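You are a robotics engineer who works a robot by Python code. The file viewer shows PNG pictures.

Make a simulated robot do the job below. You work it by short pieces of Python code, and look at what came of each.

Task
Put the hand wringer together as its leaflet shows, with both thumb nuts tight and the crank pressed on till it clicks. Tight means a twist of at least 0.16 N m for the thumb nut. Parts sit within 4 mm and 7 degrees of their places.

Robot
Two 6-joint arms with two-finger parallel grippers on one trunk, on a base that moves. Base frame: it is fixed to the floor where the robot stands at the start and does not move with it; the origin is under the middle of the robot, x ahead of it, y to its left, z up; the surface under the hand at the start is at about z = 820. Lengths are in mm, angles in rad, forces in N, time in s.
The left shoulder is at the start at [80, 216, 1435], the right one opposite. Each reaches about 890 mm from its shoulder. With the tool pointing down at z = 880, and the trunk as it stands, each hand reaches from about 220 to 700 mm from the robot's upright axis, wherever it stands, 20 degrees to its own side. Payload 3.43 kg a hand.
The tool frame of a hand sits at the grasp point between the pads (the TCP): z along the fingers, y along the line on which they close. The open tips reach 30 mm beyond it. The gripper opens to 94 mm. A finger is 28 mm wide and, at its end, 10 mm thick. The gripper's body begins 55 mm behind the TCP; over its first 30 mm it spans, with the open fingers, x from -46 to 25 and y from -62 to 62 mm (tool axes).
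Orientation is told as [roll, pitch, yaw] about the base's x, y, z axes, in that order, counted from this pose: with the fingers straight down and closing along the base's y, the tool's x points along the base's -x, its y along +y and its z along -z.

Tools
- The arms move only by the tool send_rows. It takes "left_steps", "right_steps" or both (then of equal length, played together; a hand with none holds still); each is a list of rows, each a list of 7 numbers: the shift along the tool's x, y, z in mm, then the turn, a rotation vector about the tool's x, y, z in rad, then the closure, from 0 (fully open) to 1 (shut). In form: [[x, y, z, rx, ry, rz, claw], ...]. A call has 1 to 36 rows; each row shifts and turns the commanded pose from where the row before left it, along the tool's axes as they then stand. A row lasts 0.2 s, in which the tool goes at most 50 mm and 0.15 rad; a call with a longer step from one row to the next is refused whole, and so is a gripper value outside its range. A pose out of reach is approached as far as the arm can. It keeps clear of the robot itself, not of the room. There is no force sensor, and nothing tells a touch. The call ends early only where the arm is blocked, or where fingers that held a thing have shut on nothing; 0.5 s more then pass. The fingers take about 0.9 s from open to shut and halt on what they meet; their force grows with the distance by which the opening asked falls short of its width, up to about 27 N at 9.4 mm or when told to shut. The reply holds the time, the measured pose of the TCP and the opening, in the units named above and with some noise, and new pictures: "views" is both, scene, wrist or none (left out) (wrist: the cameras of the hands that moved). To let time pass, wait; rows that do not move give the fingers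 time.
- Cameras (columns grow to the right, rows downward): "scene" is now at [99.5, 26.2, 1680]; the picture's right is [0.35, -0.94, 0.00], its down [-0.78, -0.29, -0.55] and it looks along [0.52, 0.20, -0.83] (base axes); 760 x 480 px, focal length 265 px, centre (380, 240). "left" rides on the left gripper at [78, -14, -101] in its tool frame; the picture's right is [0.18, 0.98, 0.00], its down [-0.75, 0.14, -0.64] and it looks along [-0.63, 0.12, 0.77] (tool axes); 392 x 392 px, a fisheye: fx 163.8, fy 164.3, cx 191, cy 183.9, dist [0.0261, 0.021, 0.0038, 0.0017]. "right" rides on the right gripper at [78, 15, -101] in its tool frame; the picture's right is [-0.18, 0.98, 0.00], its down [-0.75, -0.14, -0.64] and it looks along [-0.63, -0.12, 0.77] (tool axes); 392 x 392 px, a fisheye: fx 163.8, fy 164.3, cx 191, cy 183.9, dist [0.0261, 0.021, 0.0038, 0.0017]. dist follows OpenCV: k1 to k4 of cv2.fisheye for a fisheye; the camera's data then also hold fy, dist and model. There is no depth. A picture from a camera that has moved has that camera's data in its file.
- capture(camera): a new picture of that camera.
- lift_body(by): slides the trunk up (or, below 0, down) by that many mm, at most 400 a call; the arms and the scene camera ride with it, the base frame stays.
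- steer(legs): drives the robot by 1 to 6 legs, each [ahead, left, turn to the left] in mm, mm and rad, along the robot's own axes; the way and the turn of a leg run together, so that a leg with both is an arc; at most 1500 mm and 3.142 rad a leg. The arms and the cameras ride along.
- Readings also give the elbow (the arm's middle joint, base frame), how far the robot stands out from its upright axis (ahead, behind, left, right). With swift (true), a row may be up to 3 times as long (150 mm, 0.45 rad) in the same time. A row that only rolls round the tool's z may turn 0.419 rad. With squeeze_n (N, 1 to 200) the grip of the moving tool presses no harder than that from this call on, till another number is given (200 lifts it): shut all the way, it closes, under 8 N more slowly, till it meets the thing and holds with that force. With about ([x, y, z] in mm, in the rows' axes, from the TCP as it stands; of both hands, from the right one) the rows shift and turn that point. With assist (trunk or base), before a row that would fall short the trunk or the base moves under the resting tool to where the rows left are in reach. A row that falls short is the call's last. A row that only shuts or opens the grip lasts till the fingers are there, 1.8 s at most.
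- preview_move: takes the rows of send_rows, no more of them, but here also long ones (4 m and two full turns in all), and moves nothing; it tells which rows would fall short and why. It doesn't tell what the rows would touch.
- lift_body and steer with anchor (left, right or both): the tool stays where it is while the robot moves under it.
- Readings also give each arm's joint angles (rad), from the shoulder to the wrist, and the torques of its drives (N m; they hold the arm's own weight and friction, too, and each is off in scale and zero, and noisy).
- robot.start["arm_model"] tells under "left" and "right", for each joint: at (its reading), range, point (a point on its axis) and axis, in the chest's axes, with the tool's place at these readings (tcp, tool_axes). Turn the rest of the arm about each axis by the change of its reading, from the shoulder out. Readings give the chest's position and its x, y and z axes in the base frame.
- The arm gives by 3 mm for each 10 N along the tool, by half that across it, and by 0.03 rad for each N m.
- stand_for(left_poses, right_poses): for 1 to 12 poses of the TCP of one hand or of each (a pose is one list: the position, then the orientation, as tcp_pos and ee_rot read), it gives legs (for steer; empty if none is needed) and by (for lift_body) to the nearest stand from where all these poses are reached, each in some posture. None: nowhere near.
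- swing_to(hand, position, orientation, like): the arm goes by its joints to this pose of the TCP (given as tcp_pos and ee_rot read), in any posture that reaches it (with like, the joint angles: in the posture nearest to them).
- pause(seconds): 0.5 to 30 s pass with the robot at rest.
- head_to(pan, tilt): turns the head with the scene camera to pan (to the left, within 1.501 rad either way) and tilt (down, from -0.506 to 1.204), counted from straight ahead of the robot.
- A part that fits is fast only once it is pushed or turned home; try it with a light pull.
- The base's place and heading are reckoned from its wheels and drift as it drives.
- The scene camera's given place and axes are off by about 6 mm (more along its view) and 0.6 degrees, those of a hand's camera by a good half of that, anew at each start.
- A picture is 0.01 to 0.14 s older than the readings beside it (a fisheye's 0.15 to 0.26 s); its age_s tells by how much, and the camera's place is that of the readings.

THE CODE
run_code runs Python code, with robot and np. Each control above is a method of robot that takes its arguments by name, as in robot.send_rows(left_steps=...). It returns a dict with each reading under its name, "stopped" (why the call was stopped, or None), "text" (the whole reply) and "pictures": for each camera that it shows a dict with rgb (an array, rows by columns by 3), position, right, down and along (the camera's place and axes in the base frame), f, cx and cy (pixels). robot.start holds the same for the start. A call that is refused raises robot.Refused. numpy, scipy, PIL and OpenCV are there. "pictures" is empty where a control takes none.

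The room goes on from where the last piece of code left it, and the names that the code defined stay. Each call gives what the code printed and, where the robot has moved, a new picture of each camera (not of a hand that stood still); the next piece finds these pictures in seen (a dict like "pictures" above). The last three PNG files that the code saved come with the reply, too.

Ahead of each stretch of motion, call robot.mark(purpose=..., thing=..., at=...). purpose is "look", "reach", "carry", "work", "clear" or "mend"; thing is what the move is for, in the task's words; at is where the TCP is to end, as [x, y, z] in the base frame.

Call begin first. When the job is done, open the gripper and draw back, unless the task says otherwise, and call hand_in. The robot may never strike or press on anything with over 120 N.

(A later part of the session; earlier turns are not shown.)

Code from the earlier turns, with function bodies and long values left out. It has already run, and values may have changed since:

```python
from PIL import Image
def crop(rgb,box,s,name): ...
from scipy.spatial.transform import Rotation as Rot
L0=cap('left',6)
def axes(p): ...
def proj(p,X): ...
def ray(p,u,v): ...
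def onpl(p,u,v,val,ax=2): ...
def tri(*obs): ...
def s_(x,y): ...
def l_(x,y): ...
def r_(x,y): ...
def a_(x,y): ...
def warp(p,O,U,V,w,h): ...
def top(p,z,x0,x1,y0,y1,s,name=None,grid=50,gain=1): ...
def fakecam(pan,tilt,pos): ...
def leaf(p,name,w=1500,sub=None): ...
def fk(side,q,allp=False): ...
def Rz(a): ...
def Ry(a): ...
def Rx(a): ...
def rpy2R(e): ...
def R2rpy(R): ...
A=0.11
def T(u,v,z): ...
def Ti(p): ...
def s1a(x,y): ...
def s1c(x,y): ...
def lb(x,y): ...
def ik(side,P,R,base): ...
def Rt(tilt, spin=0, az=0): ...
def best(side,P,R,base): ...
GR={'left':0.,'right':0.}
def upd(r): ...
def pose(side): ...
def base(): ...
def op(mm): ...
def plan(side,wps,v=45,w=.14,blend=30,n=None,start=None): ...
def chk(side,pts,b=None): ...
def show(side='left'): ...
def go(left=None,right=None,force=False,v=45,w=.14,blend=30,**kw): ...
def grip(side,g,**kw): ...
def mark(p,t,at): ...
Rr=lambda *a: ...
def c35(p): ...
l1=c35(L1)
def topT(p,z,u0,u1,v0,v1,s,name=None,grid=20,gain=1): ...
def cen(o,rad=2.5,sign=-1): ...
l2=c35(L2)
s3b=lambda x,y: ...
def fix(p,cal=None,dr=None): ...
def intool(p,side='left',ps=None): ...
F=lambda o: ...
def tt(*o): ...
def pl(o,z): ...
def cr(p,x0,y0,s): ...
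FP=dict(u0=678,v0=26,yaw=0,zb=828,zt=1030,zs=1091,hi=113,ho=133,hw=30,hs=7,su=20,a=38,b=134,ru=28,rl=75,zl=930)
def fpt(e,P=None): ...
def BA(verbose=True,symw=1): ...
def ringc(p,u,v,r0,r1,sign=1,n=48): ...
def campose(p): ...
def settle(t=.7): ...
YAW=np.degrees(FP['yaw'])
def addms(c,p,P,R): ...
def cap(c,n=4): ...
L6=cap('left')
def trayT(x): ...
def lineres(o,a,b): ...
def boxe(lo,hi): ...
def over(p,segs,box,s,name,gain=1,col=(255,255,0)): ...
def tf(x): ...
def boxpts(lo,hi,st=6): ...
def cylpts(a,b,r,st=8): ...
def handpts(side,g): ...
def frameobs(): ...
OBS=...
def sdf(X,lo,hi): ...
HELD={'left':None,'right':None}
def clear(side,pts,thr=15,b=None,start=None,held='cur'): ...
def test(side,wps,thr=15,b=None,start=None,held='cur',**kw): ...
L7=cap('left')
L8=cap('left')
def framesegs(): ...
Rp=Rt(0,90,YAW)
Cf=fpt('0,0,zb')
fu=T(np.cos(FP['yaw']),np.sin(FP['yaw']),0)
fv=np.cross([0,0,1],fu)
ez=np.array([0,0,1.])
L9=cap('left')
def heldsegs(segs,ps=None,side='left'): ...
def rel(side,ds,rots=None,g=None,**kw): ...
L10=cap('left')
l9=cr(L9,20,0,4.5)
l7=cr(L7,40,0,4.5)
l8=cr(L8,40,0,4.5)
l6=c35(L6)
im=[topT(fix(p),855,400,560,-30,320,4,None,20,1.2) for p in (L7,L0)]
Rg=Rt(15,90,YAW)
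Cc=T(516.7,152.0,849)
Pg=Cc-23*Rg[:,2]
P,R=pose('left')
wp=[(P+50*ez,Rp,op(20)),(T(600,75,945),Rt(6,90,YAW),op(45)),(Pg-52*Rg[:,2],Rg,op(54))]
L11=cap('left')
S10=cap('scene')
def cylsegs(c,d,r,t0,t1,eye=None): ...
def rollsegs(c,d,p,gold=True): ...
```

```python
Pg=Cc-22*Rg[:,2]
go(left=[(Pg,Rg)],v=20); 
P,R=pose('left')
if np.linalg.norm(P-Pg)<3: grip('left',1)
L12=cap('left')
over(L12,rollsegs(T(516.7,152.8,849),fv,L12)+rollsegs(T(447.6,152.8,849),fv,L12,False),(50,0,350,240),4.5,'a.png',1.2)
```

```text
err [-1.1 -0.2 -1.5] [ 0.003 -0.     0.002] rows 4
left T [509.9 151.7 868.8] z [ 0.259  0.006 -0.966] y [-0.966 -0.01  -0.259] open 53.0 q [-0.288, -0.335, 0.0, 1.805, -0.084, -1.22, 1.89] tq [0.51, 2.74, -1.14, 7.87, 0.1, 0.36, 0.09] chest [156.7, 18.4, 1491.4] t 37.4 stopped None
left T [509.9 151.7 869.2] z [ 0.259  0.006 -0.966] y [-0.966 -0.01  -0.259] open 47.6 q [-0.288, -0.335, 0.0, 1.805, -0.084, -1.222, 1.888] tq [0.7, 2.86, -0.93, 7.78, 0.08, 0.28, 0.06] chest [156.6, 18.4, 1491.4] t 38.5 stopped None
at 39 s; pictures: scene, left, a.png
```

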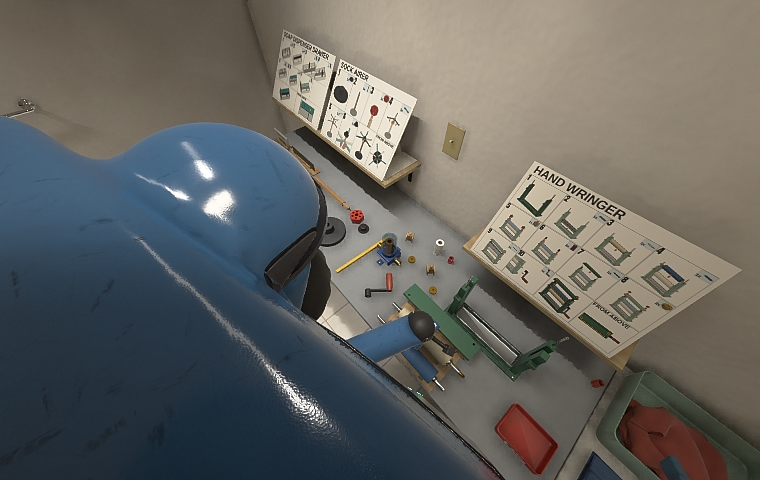

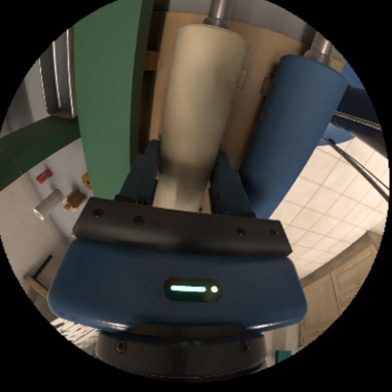

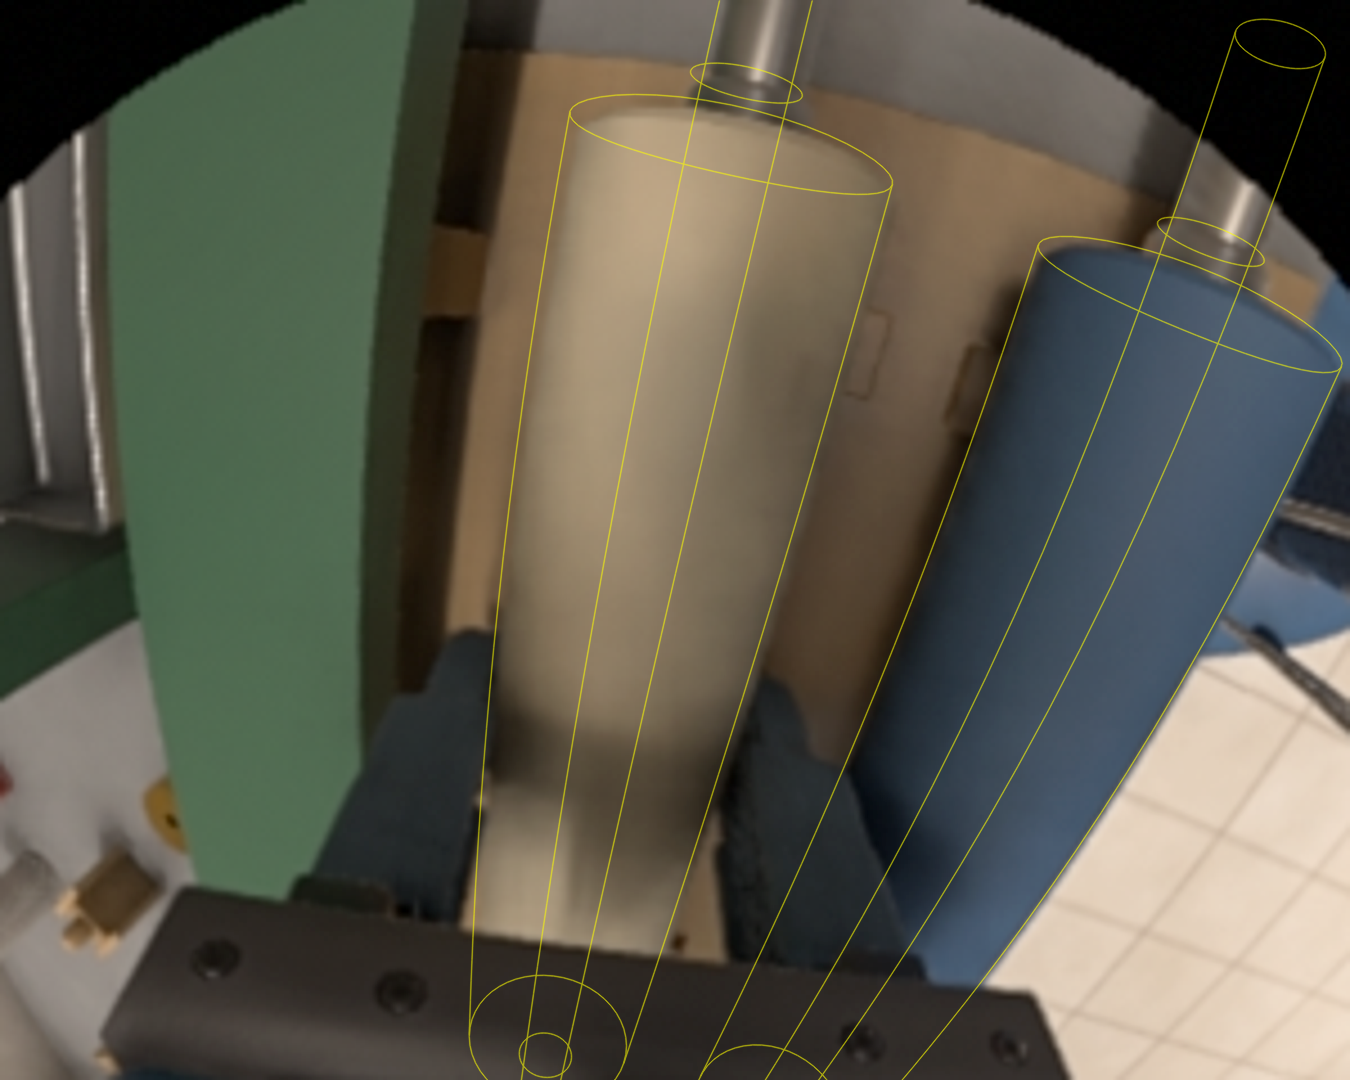

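```python
P,R=pose('left'); ch=R.T@(T(516.7,152.8,849)-P); print(ch)
ch=np.array([-2.2,0,ch[2]])
def rollpts(c,gold): return np.vstack([cylpts(c+[-105,0,0],c+[105,0,0],23.5,7),cylpts(c+[-114.5,0,0],c+[114.5,0,0],8,4),cylpts(c+[-145,0,0],c+[163 if gold else 145,0,0],6.2,3)])
HELD['left']=rollpts(ch,True); OBS.pop('cream',None); OBS['tray']=([648,-87,829],[704,137,852])
def rp(du,z,t): 
    R=Rt(t,90,YAW); return (fpt('0,0,0')+du*fu+z*ez-R@ch,R)
wp=[(P+[0,0,75],Rg),(T(520,70,1040),Rt(30,90,YAW)),rp(-75,1112,35),rp(0,1112,32),rp(0,1040,26)]
test('left',wp,thr=15,blend=22,v=38);
test('left',[rp(0,1000,22),rp(0,933,15)],start=wp[-1],thr=15);
```

```text
[-0.927 -1.308 21.267]
reach (0.27, 9, 14) clear {('fingers', 'beam'): (7.0, 0), ('fingers', 'blue'): (1.4, 0), ('load', 'table'): (10.4, 0), ('load', 'studL'): (8.3, 11), ('load', 'studR'): (9.3, 12), ('load', 'prongNL'): (11.5, 13), ('load', 'prongFL'): (11.3, 13), ('load', 'prongNR'): (11.3, 13), ('load', 'prongFR'): (11.5, 13)}
reach (0.408, 0, 4) clear {('load', 'prongNL'): (2.6, 2), ('load', 'prongFL'): (2.3, 1), ('load', 'studL'): (9.4, 0), ('load', 'prongNR'): (2.3, 1), ('load', 'prongFR'): (2.5, 1), ('load', 'studR'): (9.3, 0), ('load', 'pocketL'): (9.8, 2), ('load', 'pocketR'): (9.2, 2), ('load', 'postL'): (1.2, 3), ('load', 'postR'): (1.2, 3)}
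at 39 s; pictures: none, as the robot has not moved
```

```python
wp=[(P+[0,0,75],Rg),(T(520,70,1040),Rt(30,90,YAW)),rp(-75,1117,35),rp(0,1117,32),rp(0,1040,26)]
mark('carry','cream roller',rp(0,933,15)[0])
go(left=wp,blend=18,v=35); settle(); L13=cap('left'); R6=cap('right'); S11=cap('scene')
def heldroll(p,gold=True):
    P,R=pose('left'); return rollsegs(P+R@ch,-R[:,0],p,gold)
over(L13,heldroll(L13)+framesegs(),(130,0,310,120),7,'a.png',1.2)
over(R6,heldroll(R6)+framesegs(),(225,20,345,120),11,'b.png',1.2)
over(S11,heldroll(S11)+framesegs(),(440,255,590,375),9,'c.png',1.2)
```

```text
err [ 0.8  0.5 -0.7] [-0.001  0.002  0.005] rows 15
left T [ 667.7   23.6 1058.4] z [ 0.437  0.005 -0.9  ] y [-0.899 -0.013 -0.437] open 47.6 q [-0.522, 0.145, 0.0, 1.883, -0.227, -1.628, 2.047] tq [-0.2, 15.1, -0.38, 10.52, -0.5, 0.92, 0.08] chest [157.4, 18.4, 1488.9] t 42.5 stopped None
at 43 s; pictures: scene, left, a.png, b.png, c.png
```

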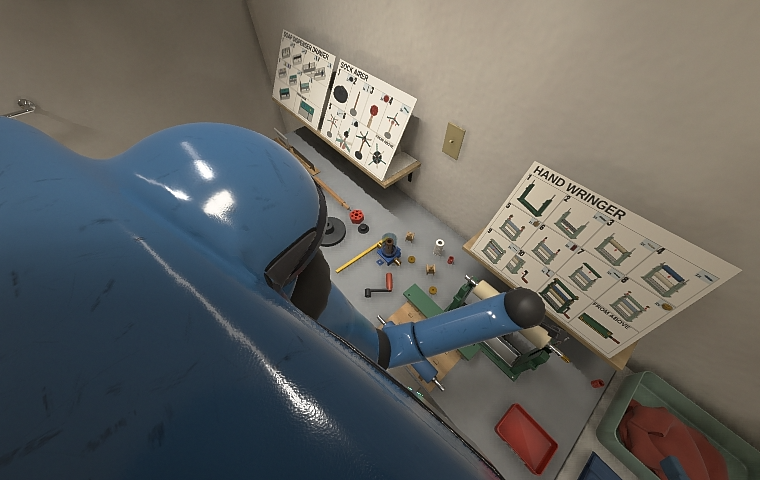

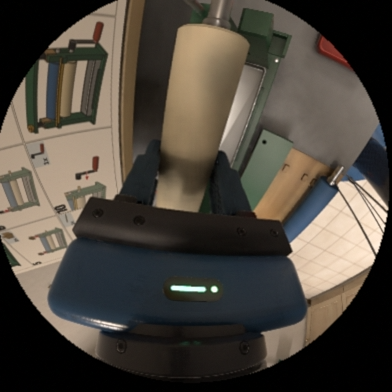

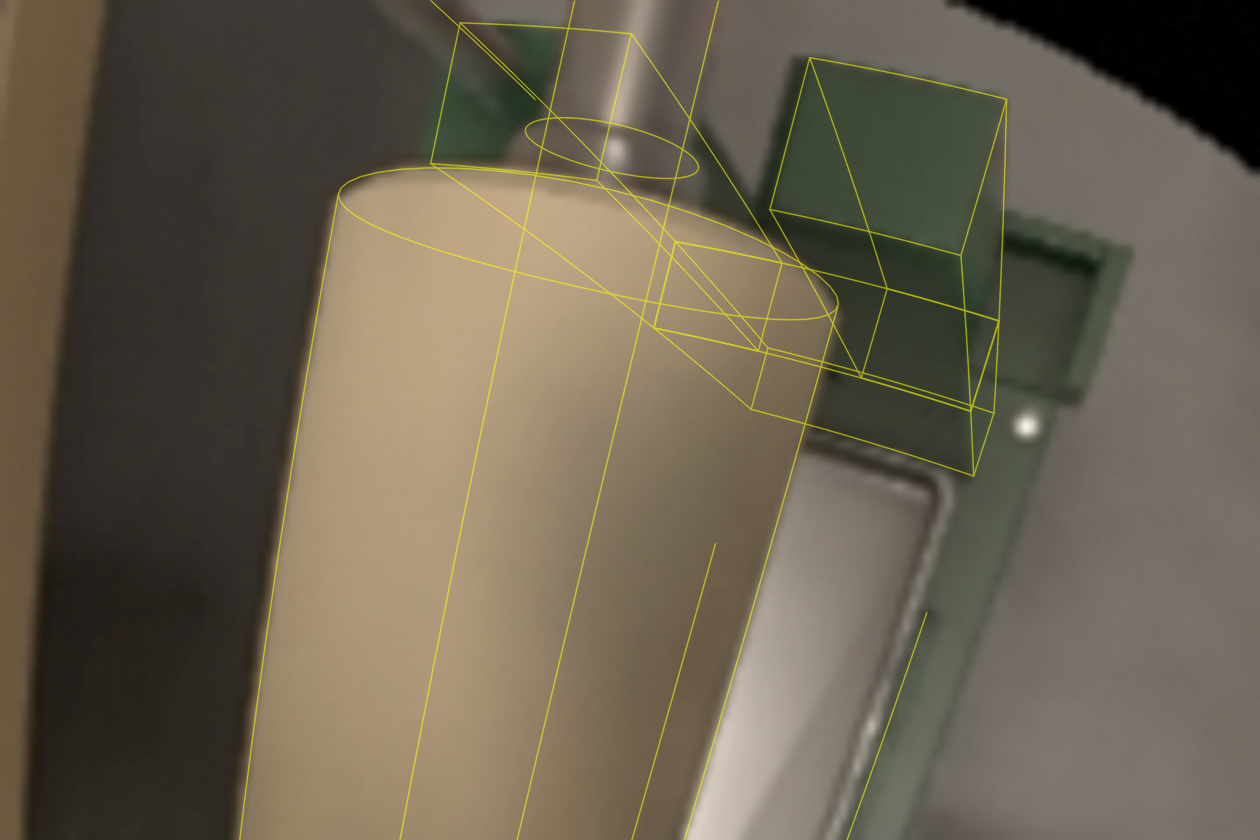

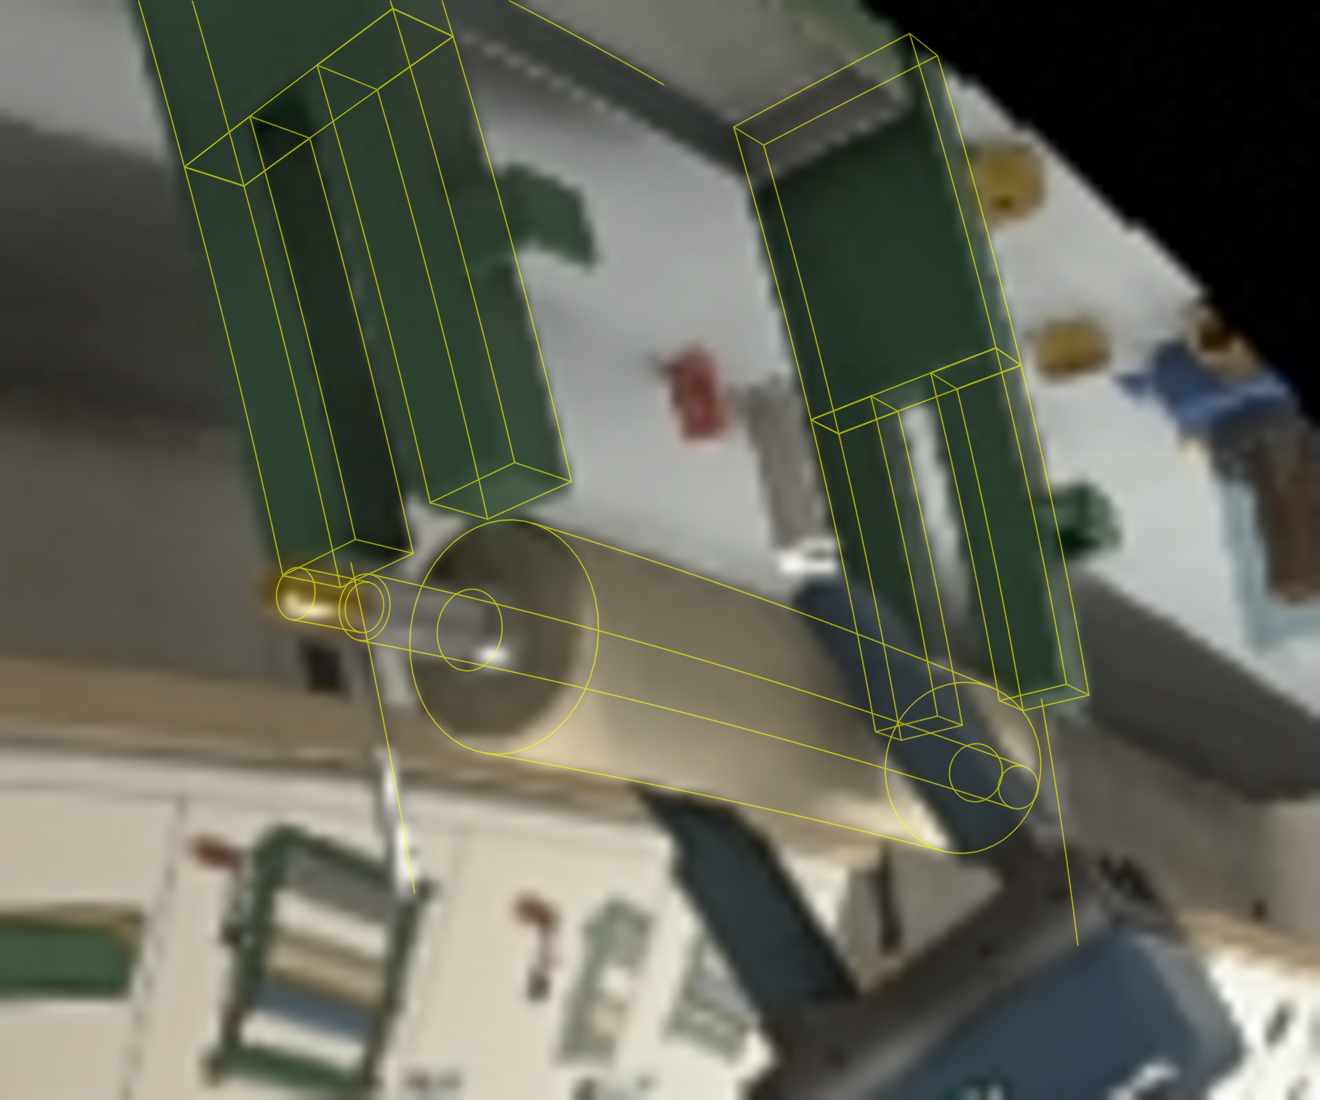

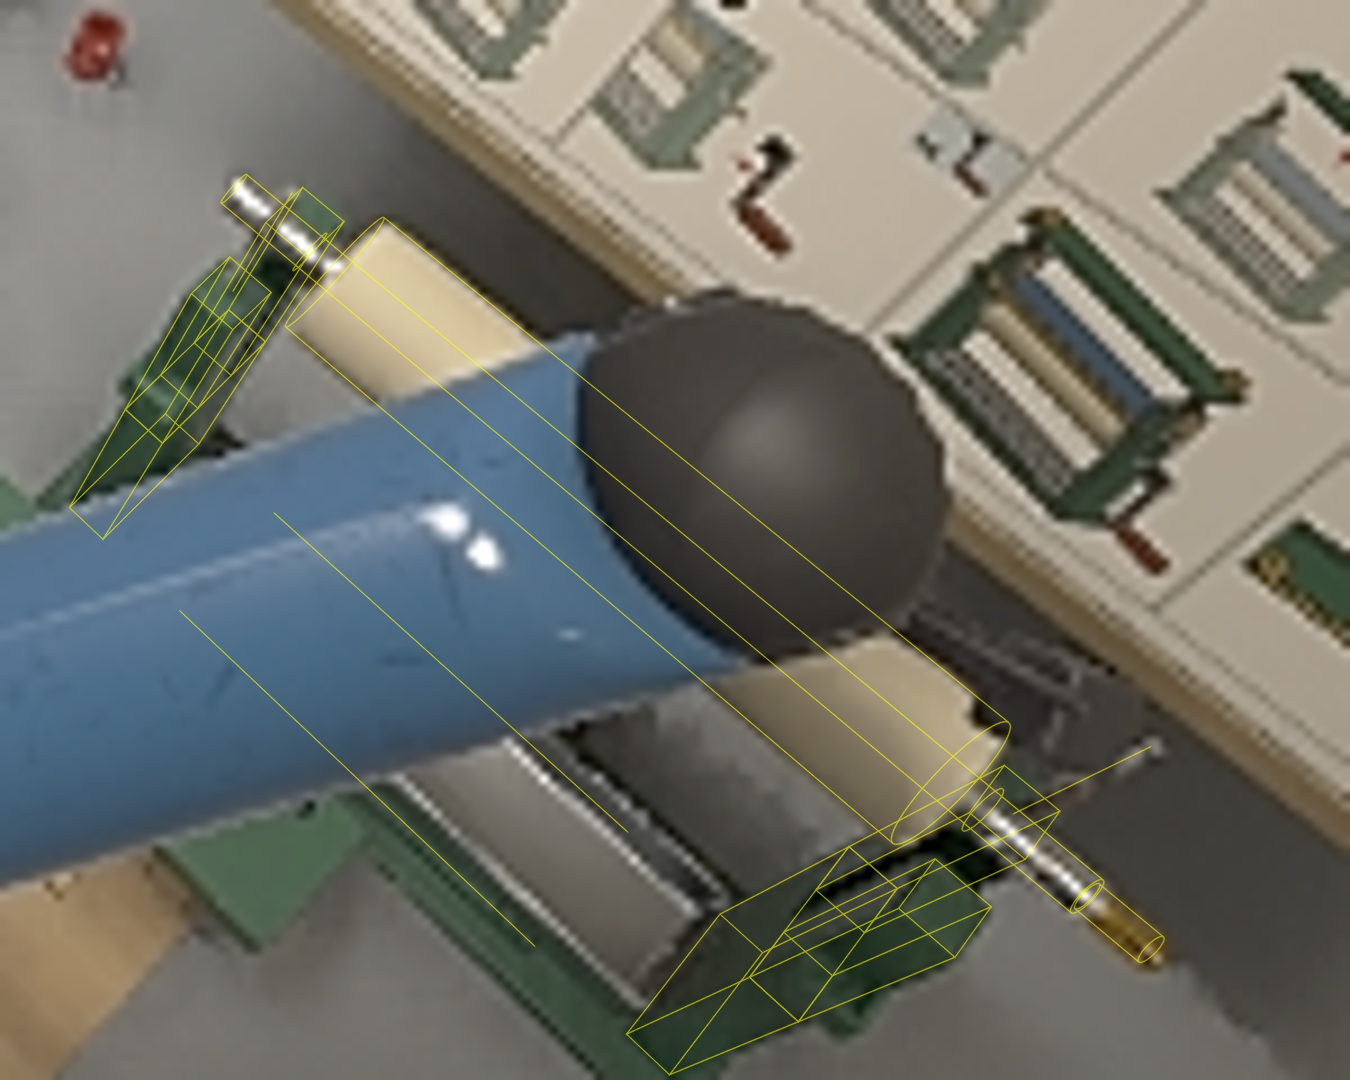

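```python
leaf(fix(L13),'a.png',sub=(0,0.62,0.85,1.03))
go(left=[rp(0,1031,25.5),rp(0,1008,23)],v=10)
P,R=pose('left')
if abs(P[2]-rp(0,1008,23)[0][2])<2.5:
    go(left=[rp(0,945,16),rp(0,934,15)],v=20)
settle(.5); L14=cap('left'); R7=cap('right')
over(L14,heldroll(L14)+framesegs(),(130,0,310,120),7,'b.png',1.2)
over(R7,heldroll(R7),(225,0,345,100),11,'c.png',1.2)
```

```text
err [-0.9 -1.   1.8] [-0.011 -0.005  0.033] rows 5
left T [ 667.1   22.1 1029.4] z [ 0.395  0.007 -0.919] y [-0.918 -0.043 -0.395] open 47.8 q [-0.511, 0.145, 0.0, 1.801, -0.199, -1.588, 2.086] tq [-1.06, 10.65, -0.41, 7.24, 0.07, -0.02, -0.94] chest [157.0, 18.0, 1489.0] t 44.6 stopped None
err [-1.8  3.   1.7] [ 0.014  0.005 -0.031] rows 5
left T [668.9  26.1 956.2] z [ 0.254  0.008 -0.967] y [-0.967  0.025 -0.254] open 48.4 q [-0.471, 0.195, 0.0, 1.529, -0.126, -1.499, 2.011] tq [0.3, 13.26, -1.09, 8.56, -0.17, 0.72, -0.1] chest [155.1, 18.0, 1490.6] t 45.8 stopped None
at 46 s; pictures: scene, left, a.png, b.png, c.png
```

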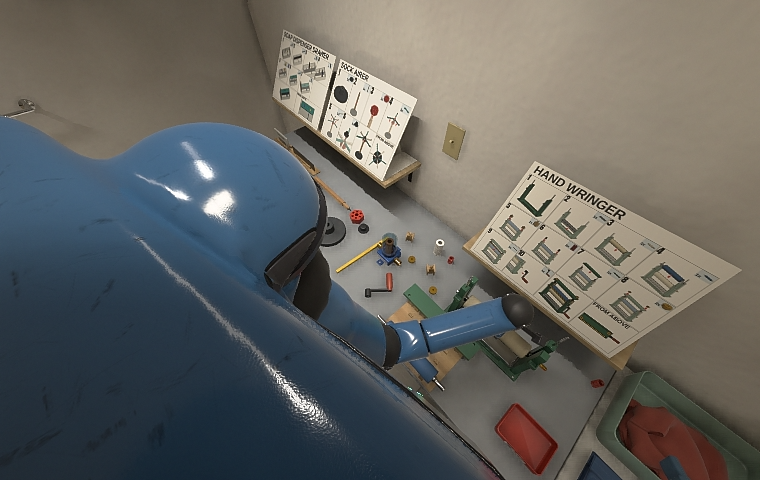

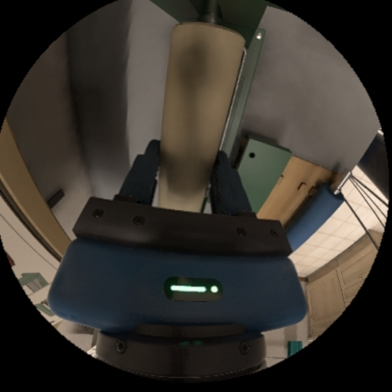

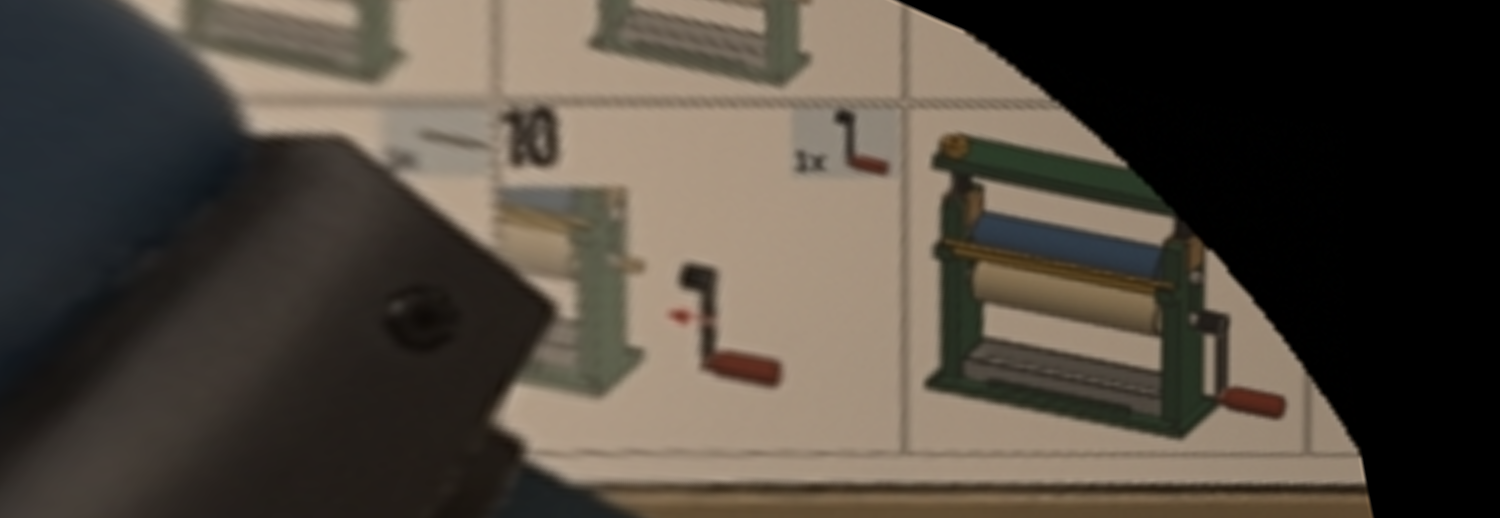

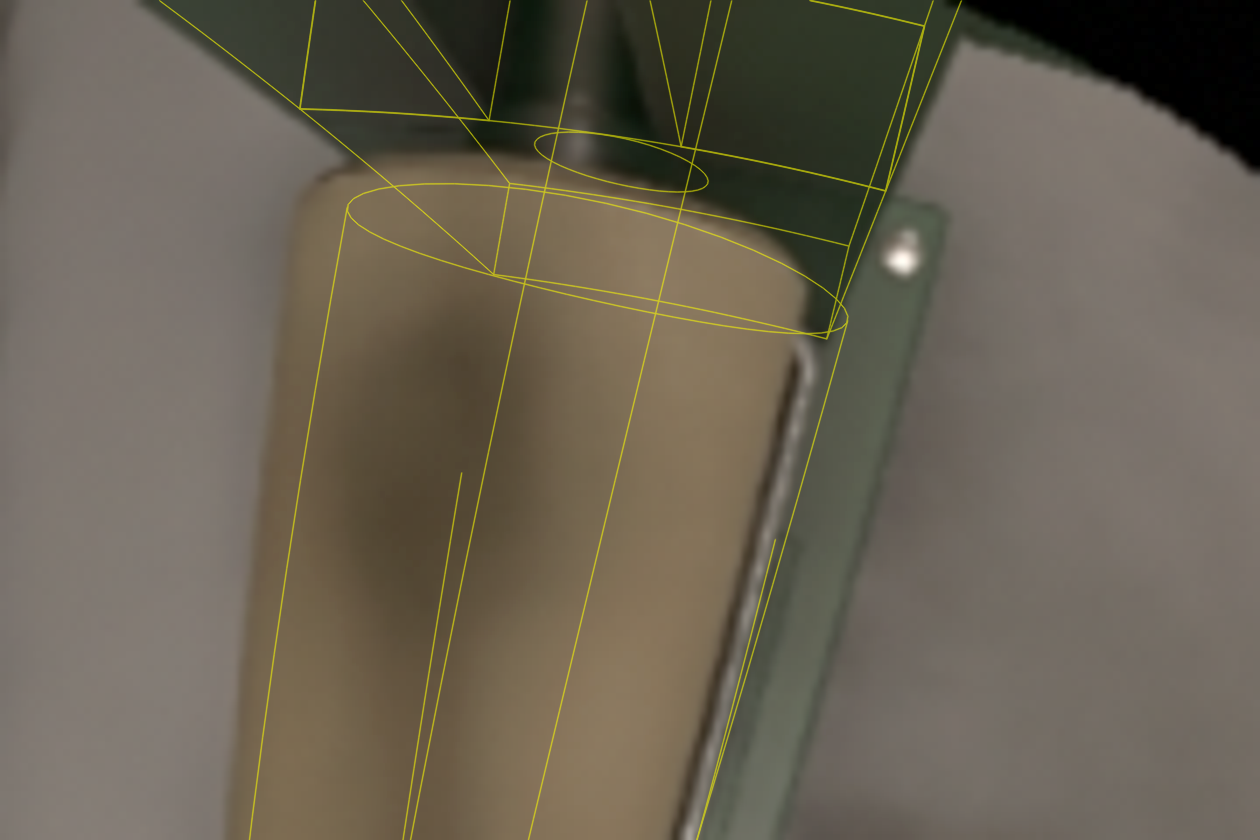

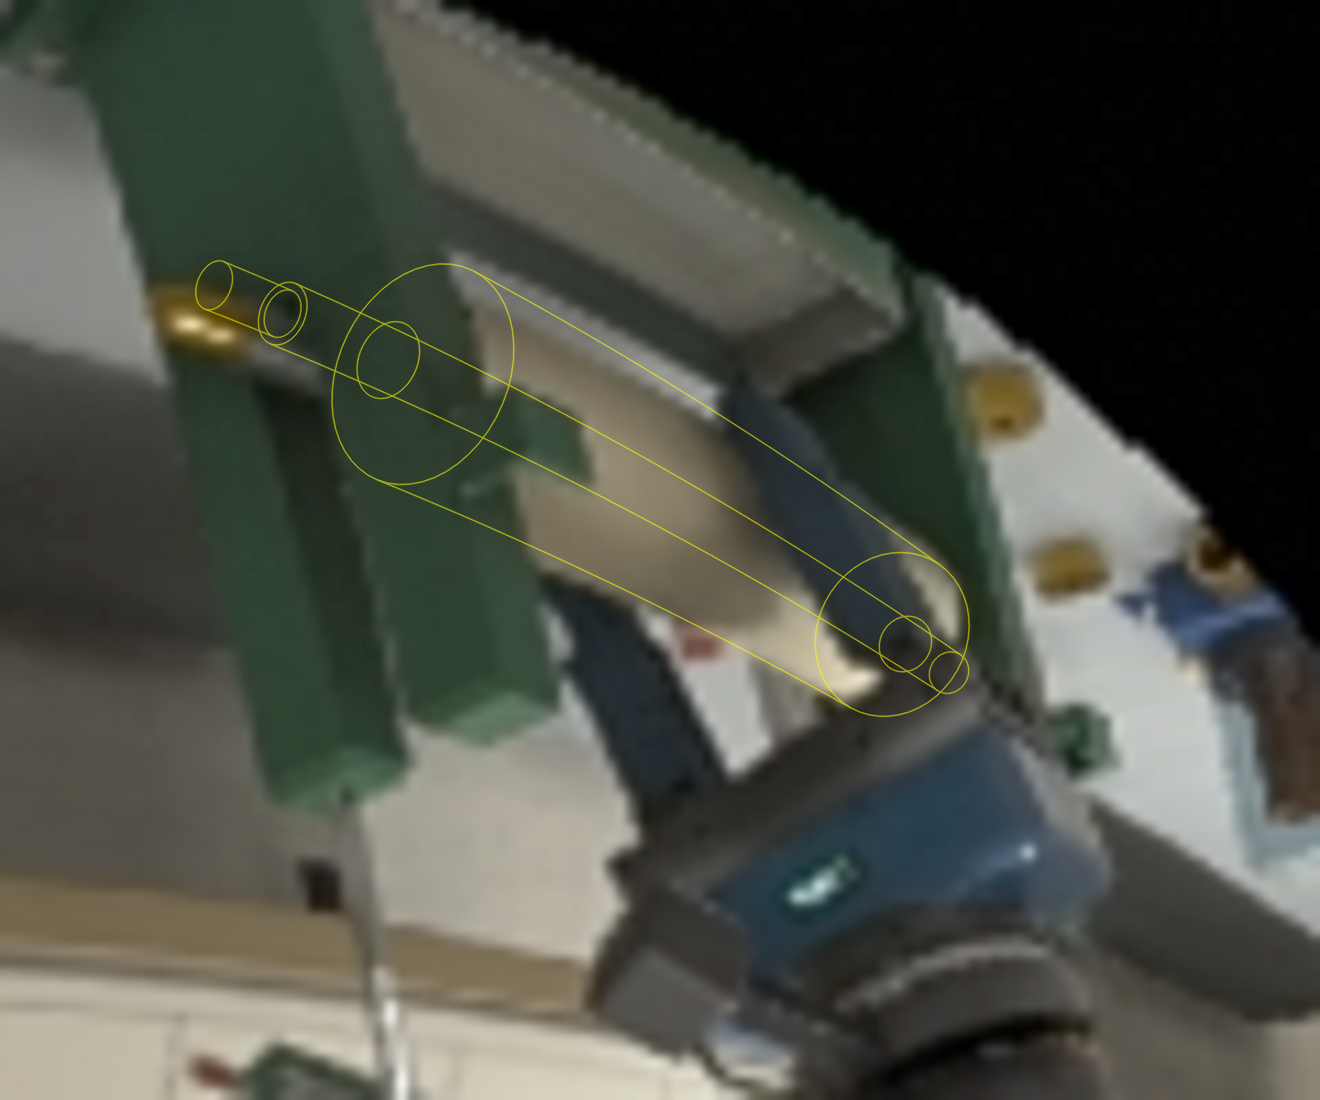

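```python
S12=cap('scene')
c0=fpt('0,0,0')+933*ez
over(S12,rollsegs(c0,fv,S12),(440,270,570,385),10,'a.png',1.2)
over(R7,rollsegs(c0,fv,R7),(225,10,325,80),12,'b.png',1.3)
over(L14,rollsegs(c0,fv,L14),(130,0,310,220),5,'c.png',1.3)
```

```text
at 46 s; pictures: a.png, b.png, c.png
```

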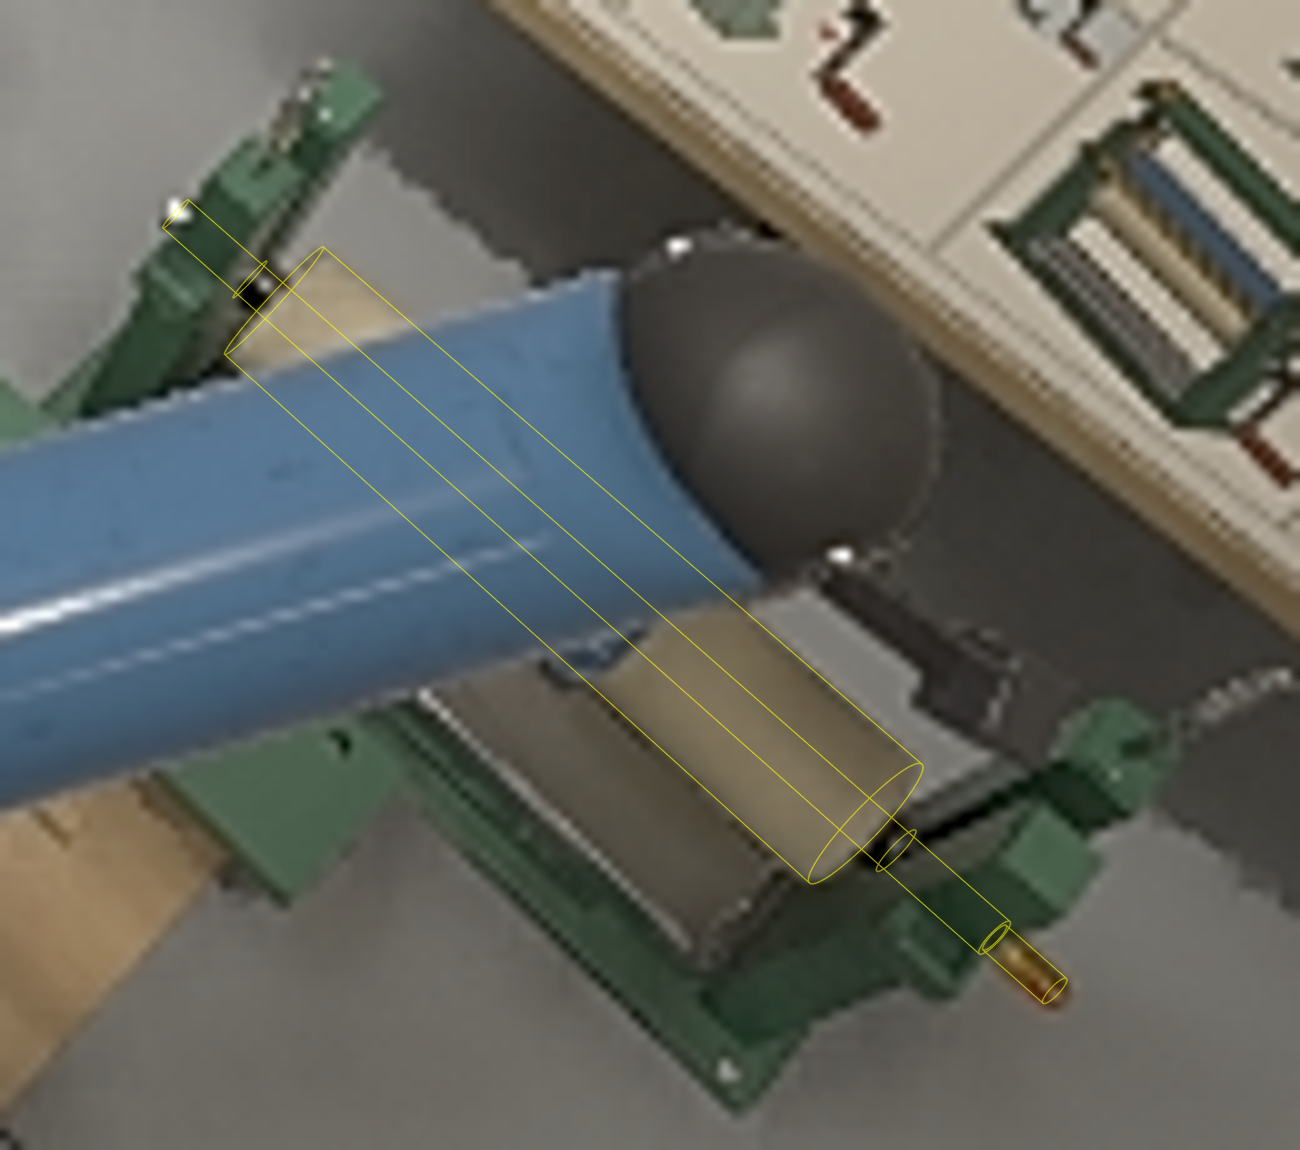

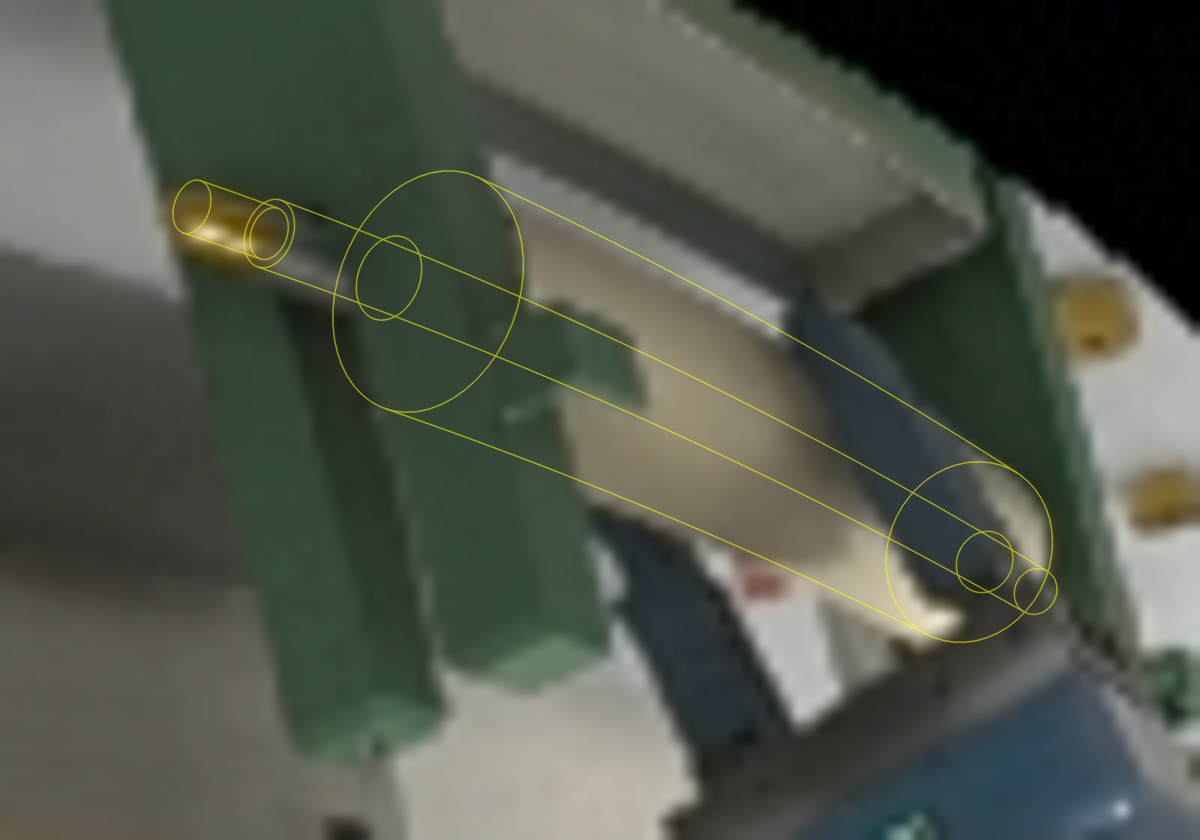

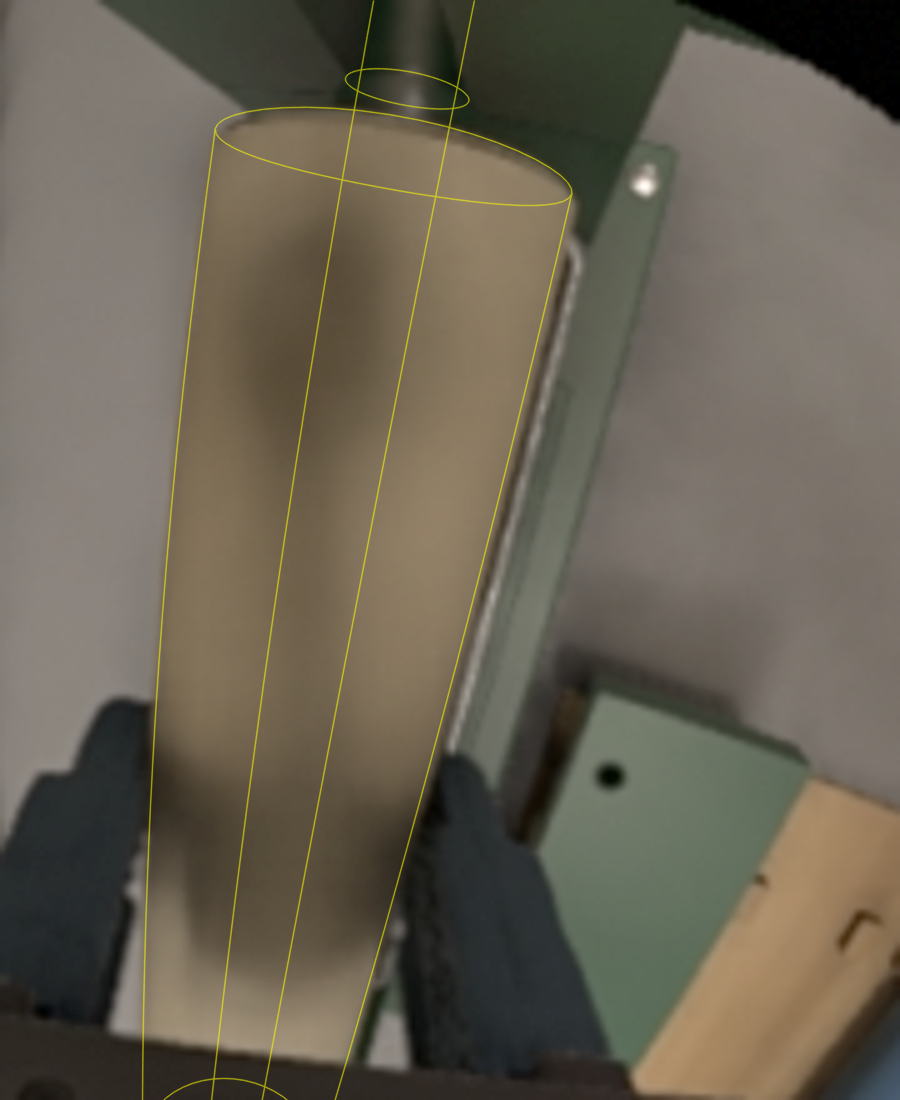

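```python
CMD={}
def sync(side='left'): CMD[side]=pose(side)
def integ(side,rows):
    P,R=CMD[side]
    for x in rows: P=P+R@np.array(x[:3]); R=R@Rot.from_rotvec(x[3:6]).as_matrix()
    CMD[side]=(P,R); GR[side]=rows[-1][6]
def dev(side='left'):
    P,R=pose(side); return Ti(P-CMD[side][0]),Ti(Rot.from_matrix(R@CMD[side][1].T).as_rotvec())
def send(rows,**kw):
    N=len(next(iter(rows.values())))
    for i in range(0,N,36):
        r=upd(robot.send_rows(**{s+'_steps':x[i:i+36] for s,x in rows.items()},**kw))
        for s,x in rows.items(): integ(s,x[i:i+36])
        if r['stopped']:
            print('STOPPED',r['stopped'])
            for s in rows: sync(s)
            break
    for s in rows:
        d=dev(s); print('dev',d[0].round(1),d[1].round(3),'rows',N,end=' '); show(s)
    return r
def go(left=None,right=None,force=False,v=45,w=.14,blend=30,**kw):
    it=[(s,x) for s,x in (('left',left),('right',right)) if x is not None]
    N=max(len(plan(s,x,v,w,blend,start=CMD[s])[0]) for s,x in it)
    pl_={s:plan(s,x,v,w,blend,n=N,start=CMD[s]) for s,x in it}
    for s,p in pl_.items():
        c=chk(s,p[1])
        if c[0]<-0.002 and not force: raise Exception(f'{s} out of reach {c}')
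    return send({s:p[0] for s,p in pl_.items()},**kw)
def grip(side,g,**kw): return send({side:[[0,0,0,0,0,0,g]]},**kw)
def rel(side,ds,rots=None,g=None,**kw):
    R=CMD[side][1]; rows=[]; gg=GR[side]
    for i,d in enumerate(ds):
        w=np.zeros(3) if rots is None else R.T@np.array(rots[i],float)
        if g is not None: gg=g[i] if isinstance(g,(list,tuple)) else g
        rows.append([*(R.T@np.array(d,float)).tolist(),*w.tolist(),gg]); R=R@Rot.from_rotvec(w).as_matrix()
    return send({side:rows},**kw)
sync('left');sync('right')
mark('clear','cream roller',pose('left')[0]+60*ez); grip('left',op(60)); sync(); HELD['left']=None
OBS['cream']=([652,-80,909],[700,130,957])
P,R=CMD['left']; Cb=T(447.8,153.3,849); Pg=Cb-22*Rg[:,2]
wp=[(P-62*R[:,2],Rg),(T(520,110,975),Rg),(Pg-75*Rg[:,2],Rg),(Pg-45*Rg[:,2],Rg)]
test('left',wp+[(Pg,)],thr=12)
mark('reach','blue roller',Pg); go(left=wp); settle(); L15=cap('left'); S13=cap('scene'); R8=cap('right')
over(L15,rollsegs(Cb,fv,L15,False),(50,0,350,240),4.5,'a.png',1.2)
over(R8,rollsegs(c0,fv,R8),(225,10,335,90),12,'b.png',1.3)
```

```text
dev [ 1.8 -2.1 -3.8] [0. 0. 0.] rows 1 left T [670.6  24.  952.4] z [ 0.255  0.008 -0.967] y [-0.967  0.025 -0.255] open 59.9 q [-0.471, 0.195, 0.0, 1.52, -0.126, -1.487, 2.012] tq [0.11, 12.94, -0.88, 7.86, -0.04, 0.25, 0.07] chest [157.5, 19.7, 1490.2] t 47.7 stopped None
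reach (0.333, 2, 11) clear {('fingers', 'cream'): (0.6, 0), ('fingers', 'blue'): (-9.0, 10), ('fingers', 'table'): (11.8, 10)}
dev [0.8 1.3 0.6] [ 0.002 -0.    -0.01 ] rows 10 left T [431.3 154.4 914.3] z [ 0.259  0.002 -0.966] y [-0.966  0.001 -0.259] open 59.9 q [-0.417, -0.564, 0.0, 2.089, -0.112, -1.286, 2.005] tq [0.55, -1.85, -0.86, 8.21, -0.08, 0.19, 0.13] chest [158.7, 16.9, 1490.4] t 50.1 stopped None
at 51 s; pictures: scene, left, a.png, b.png
```

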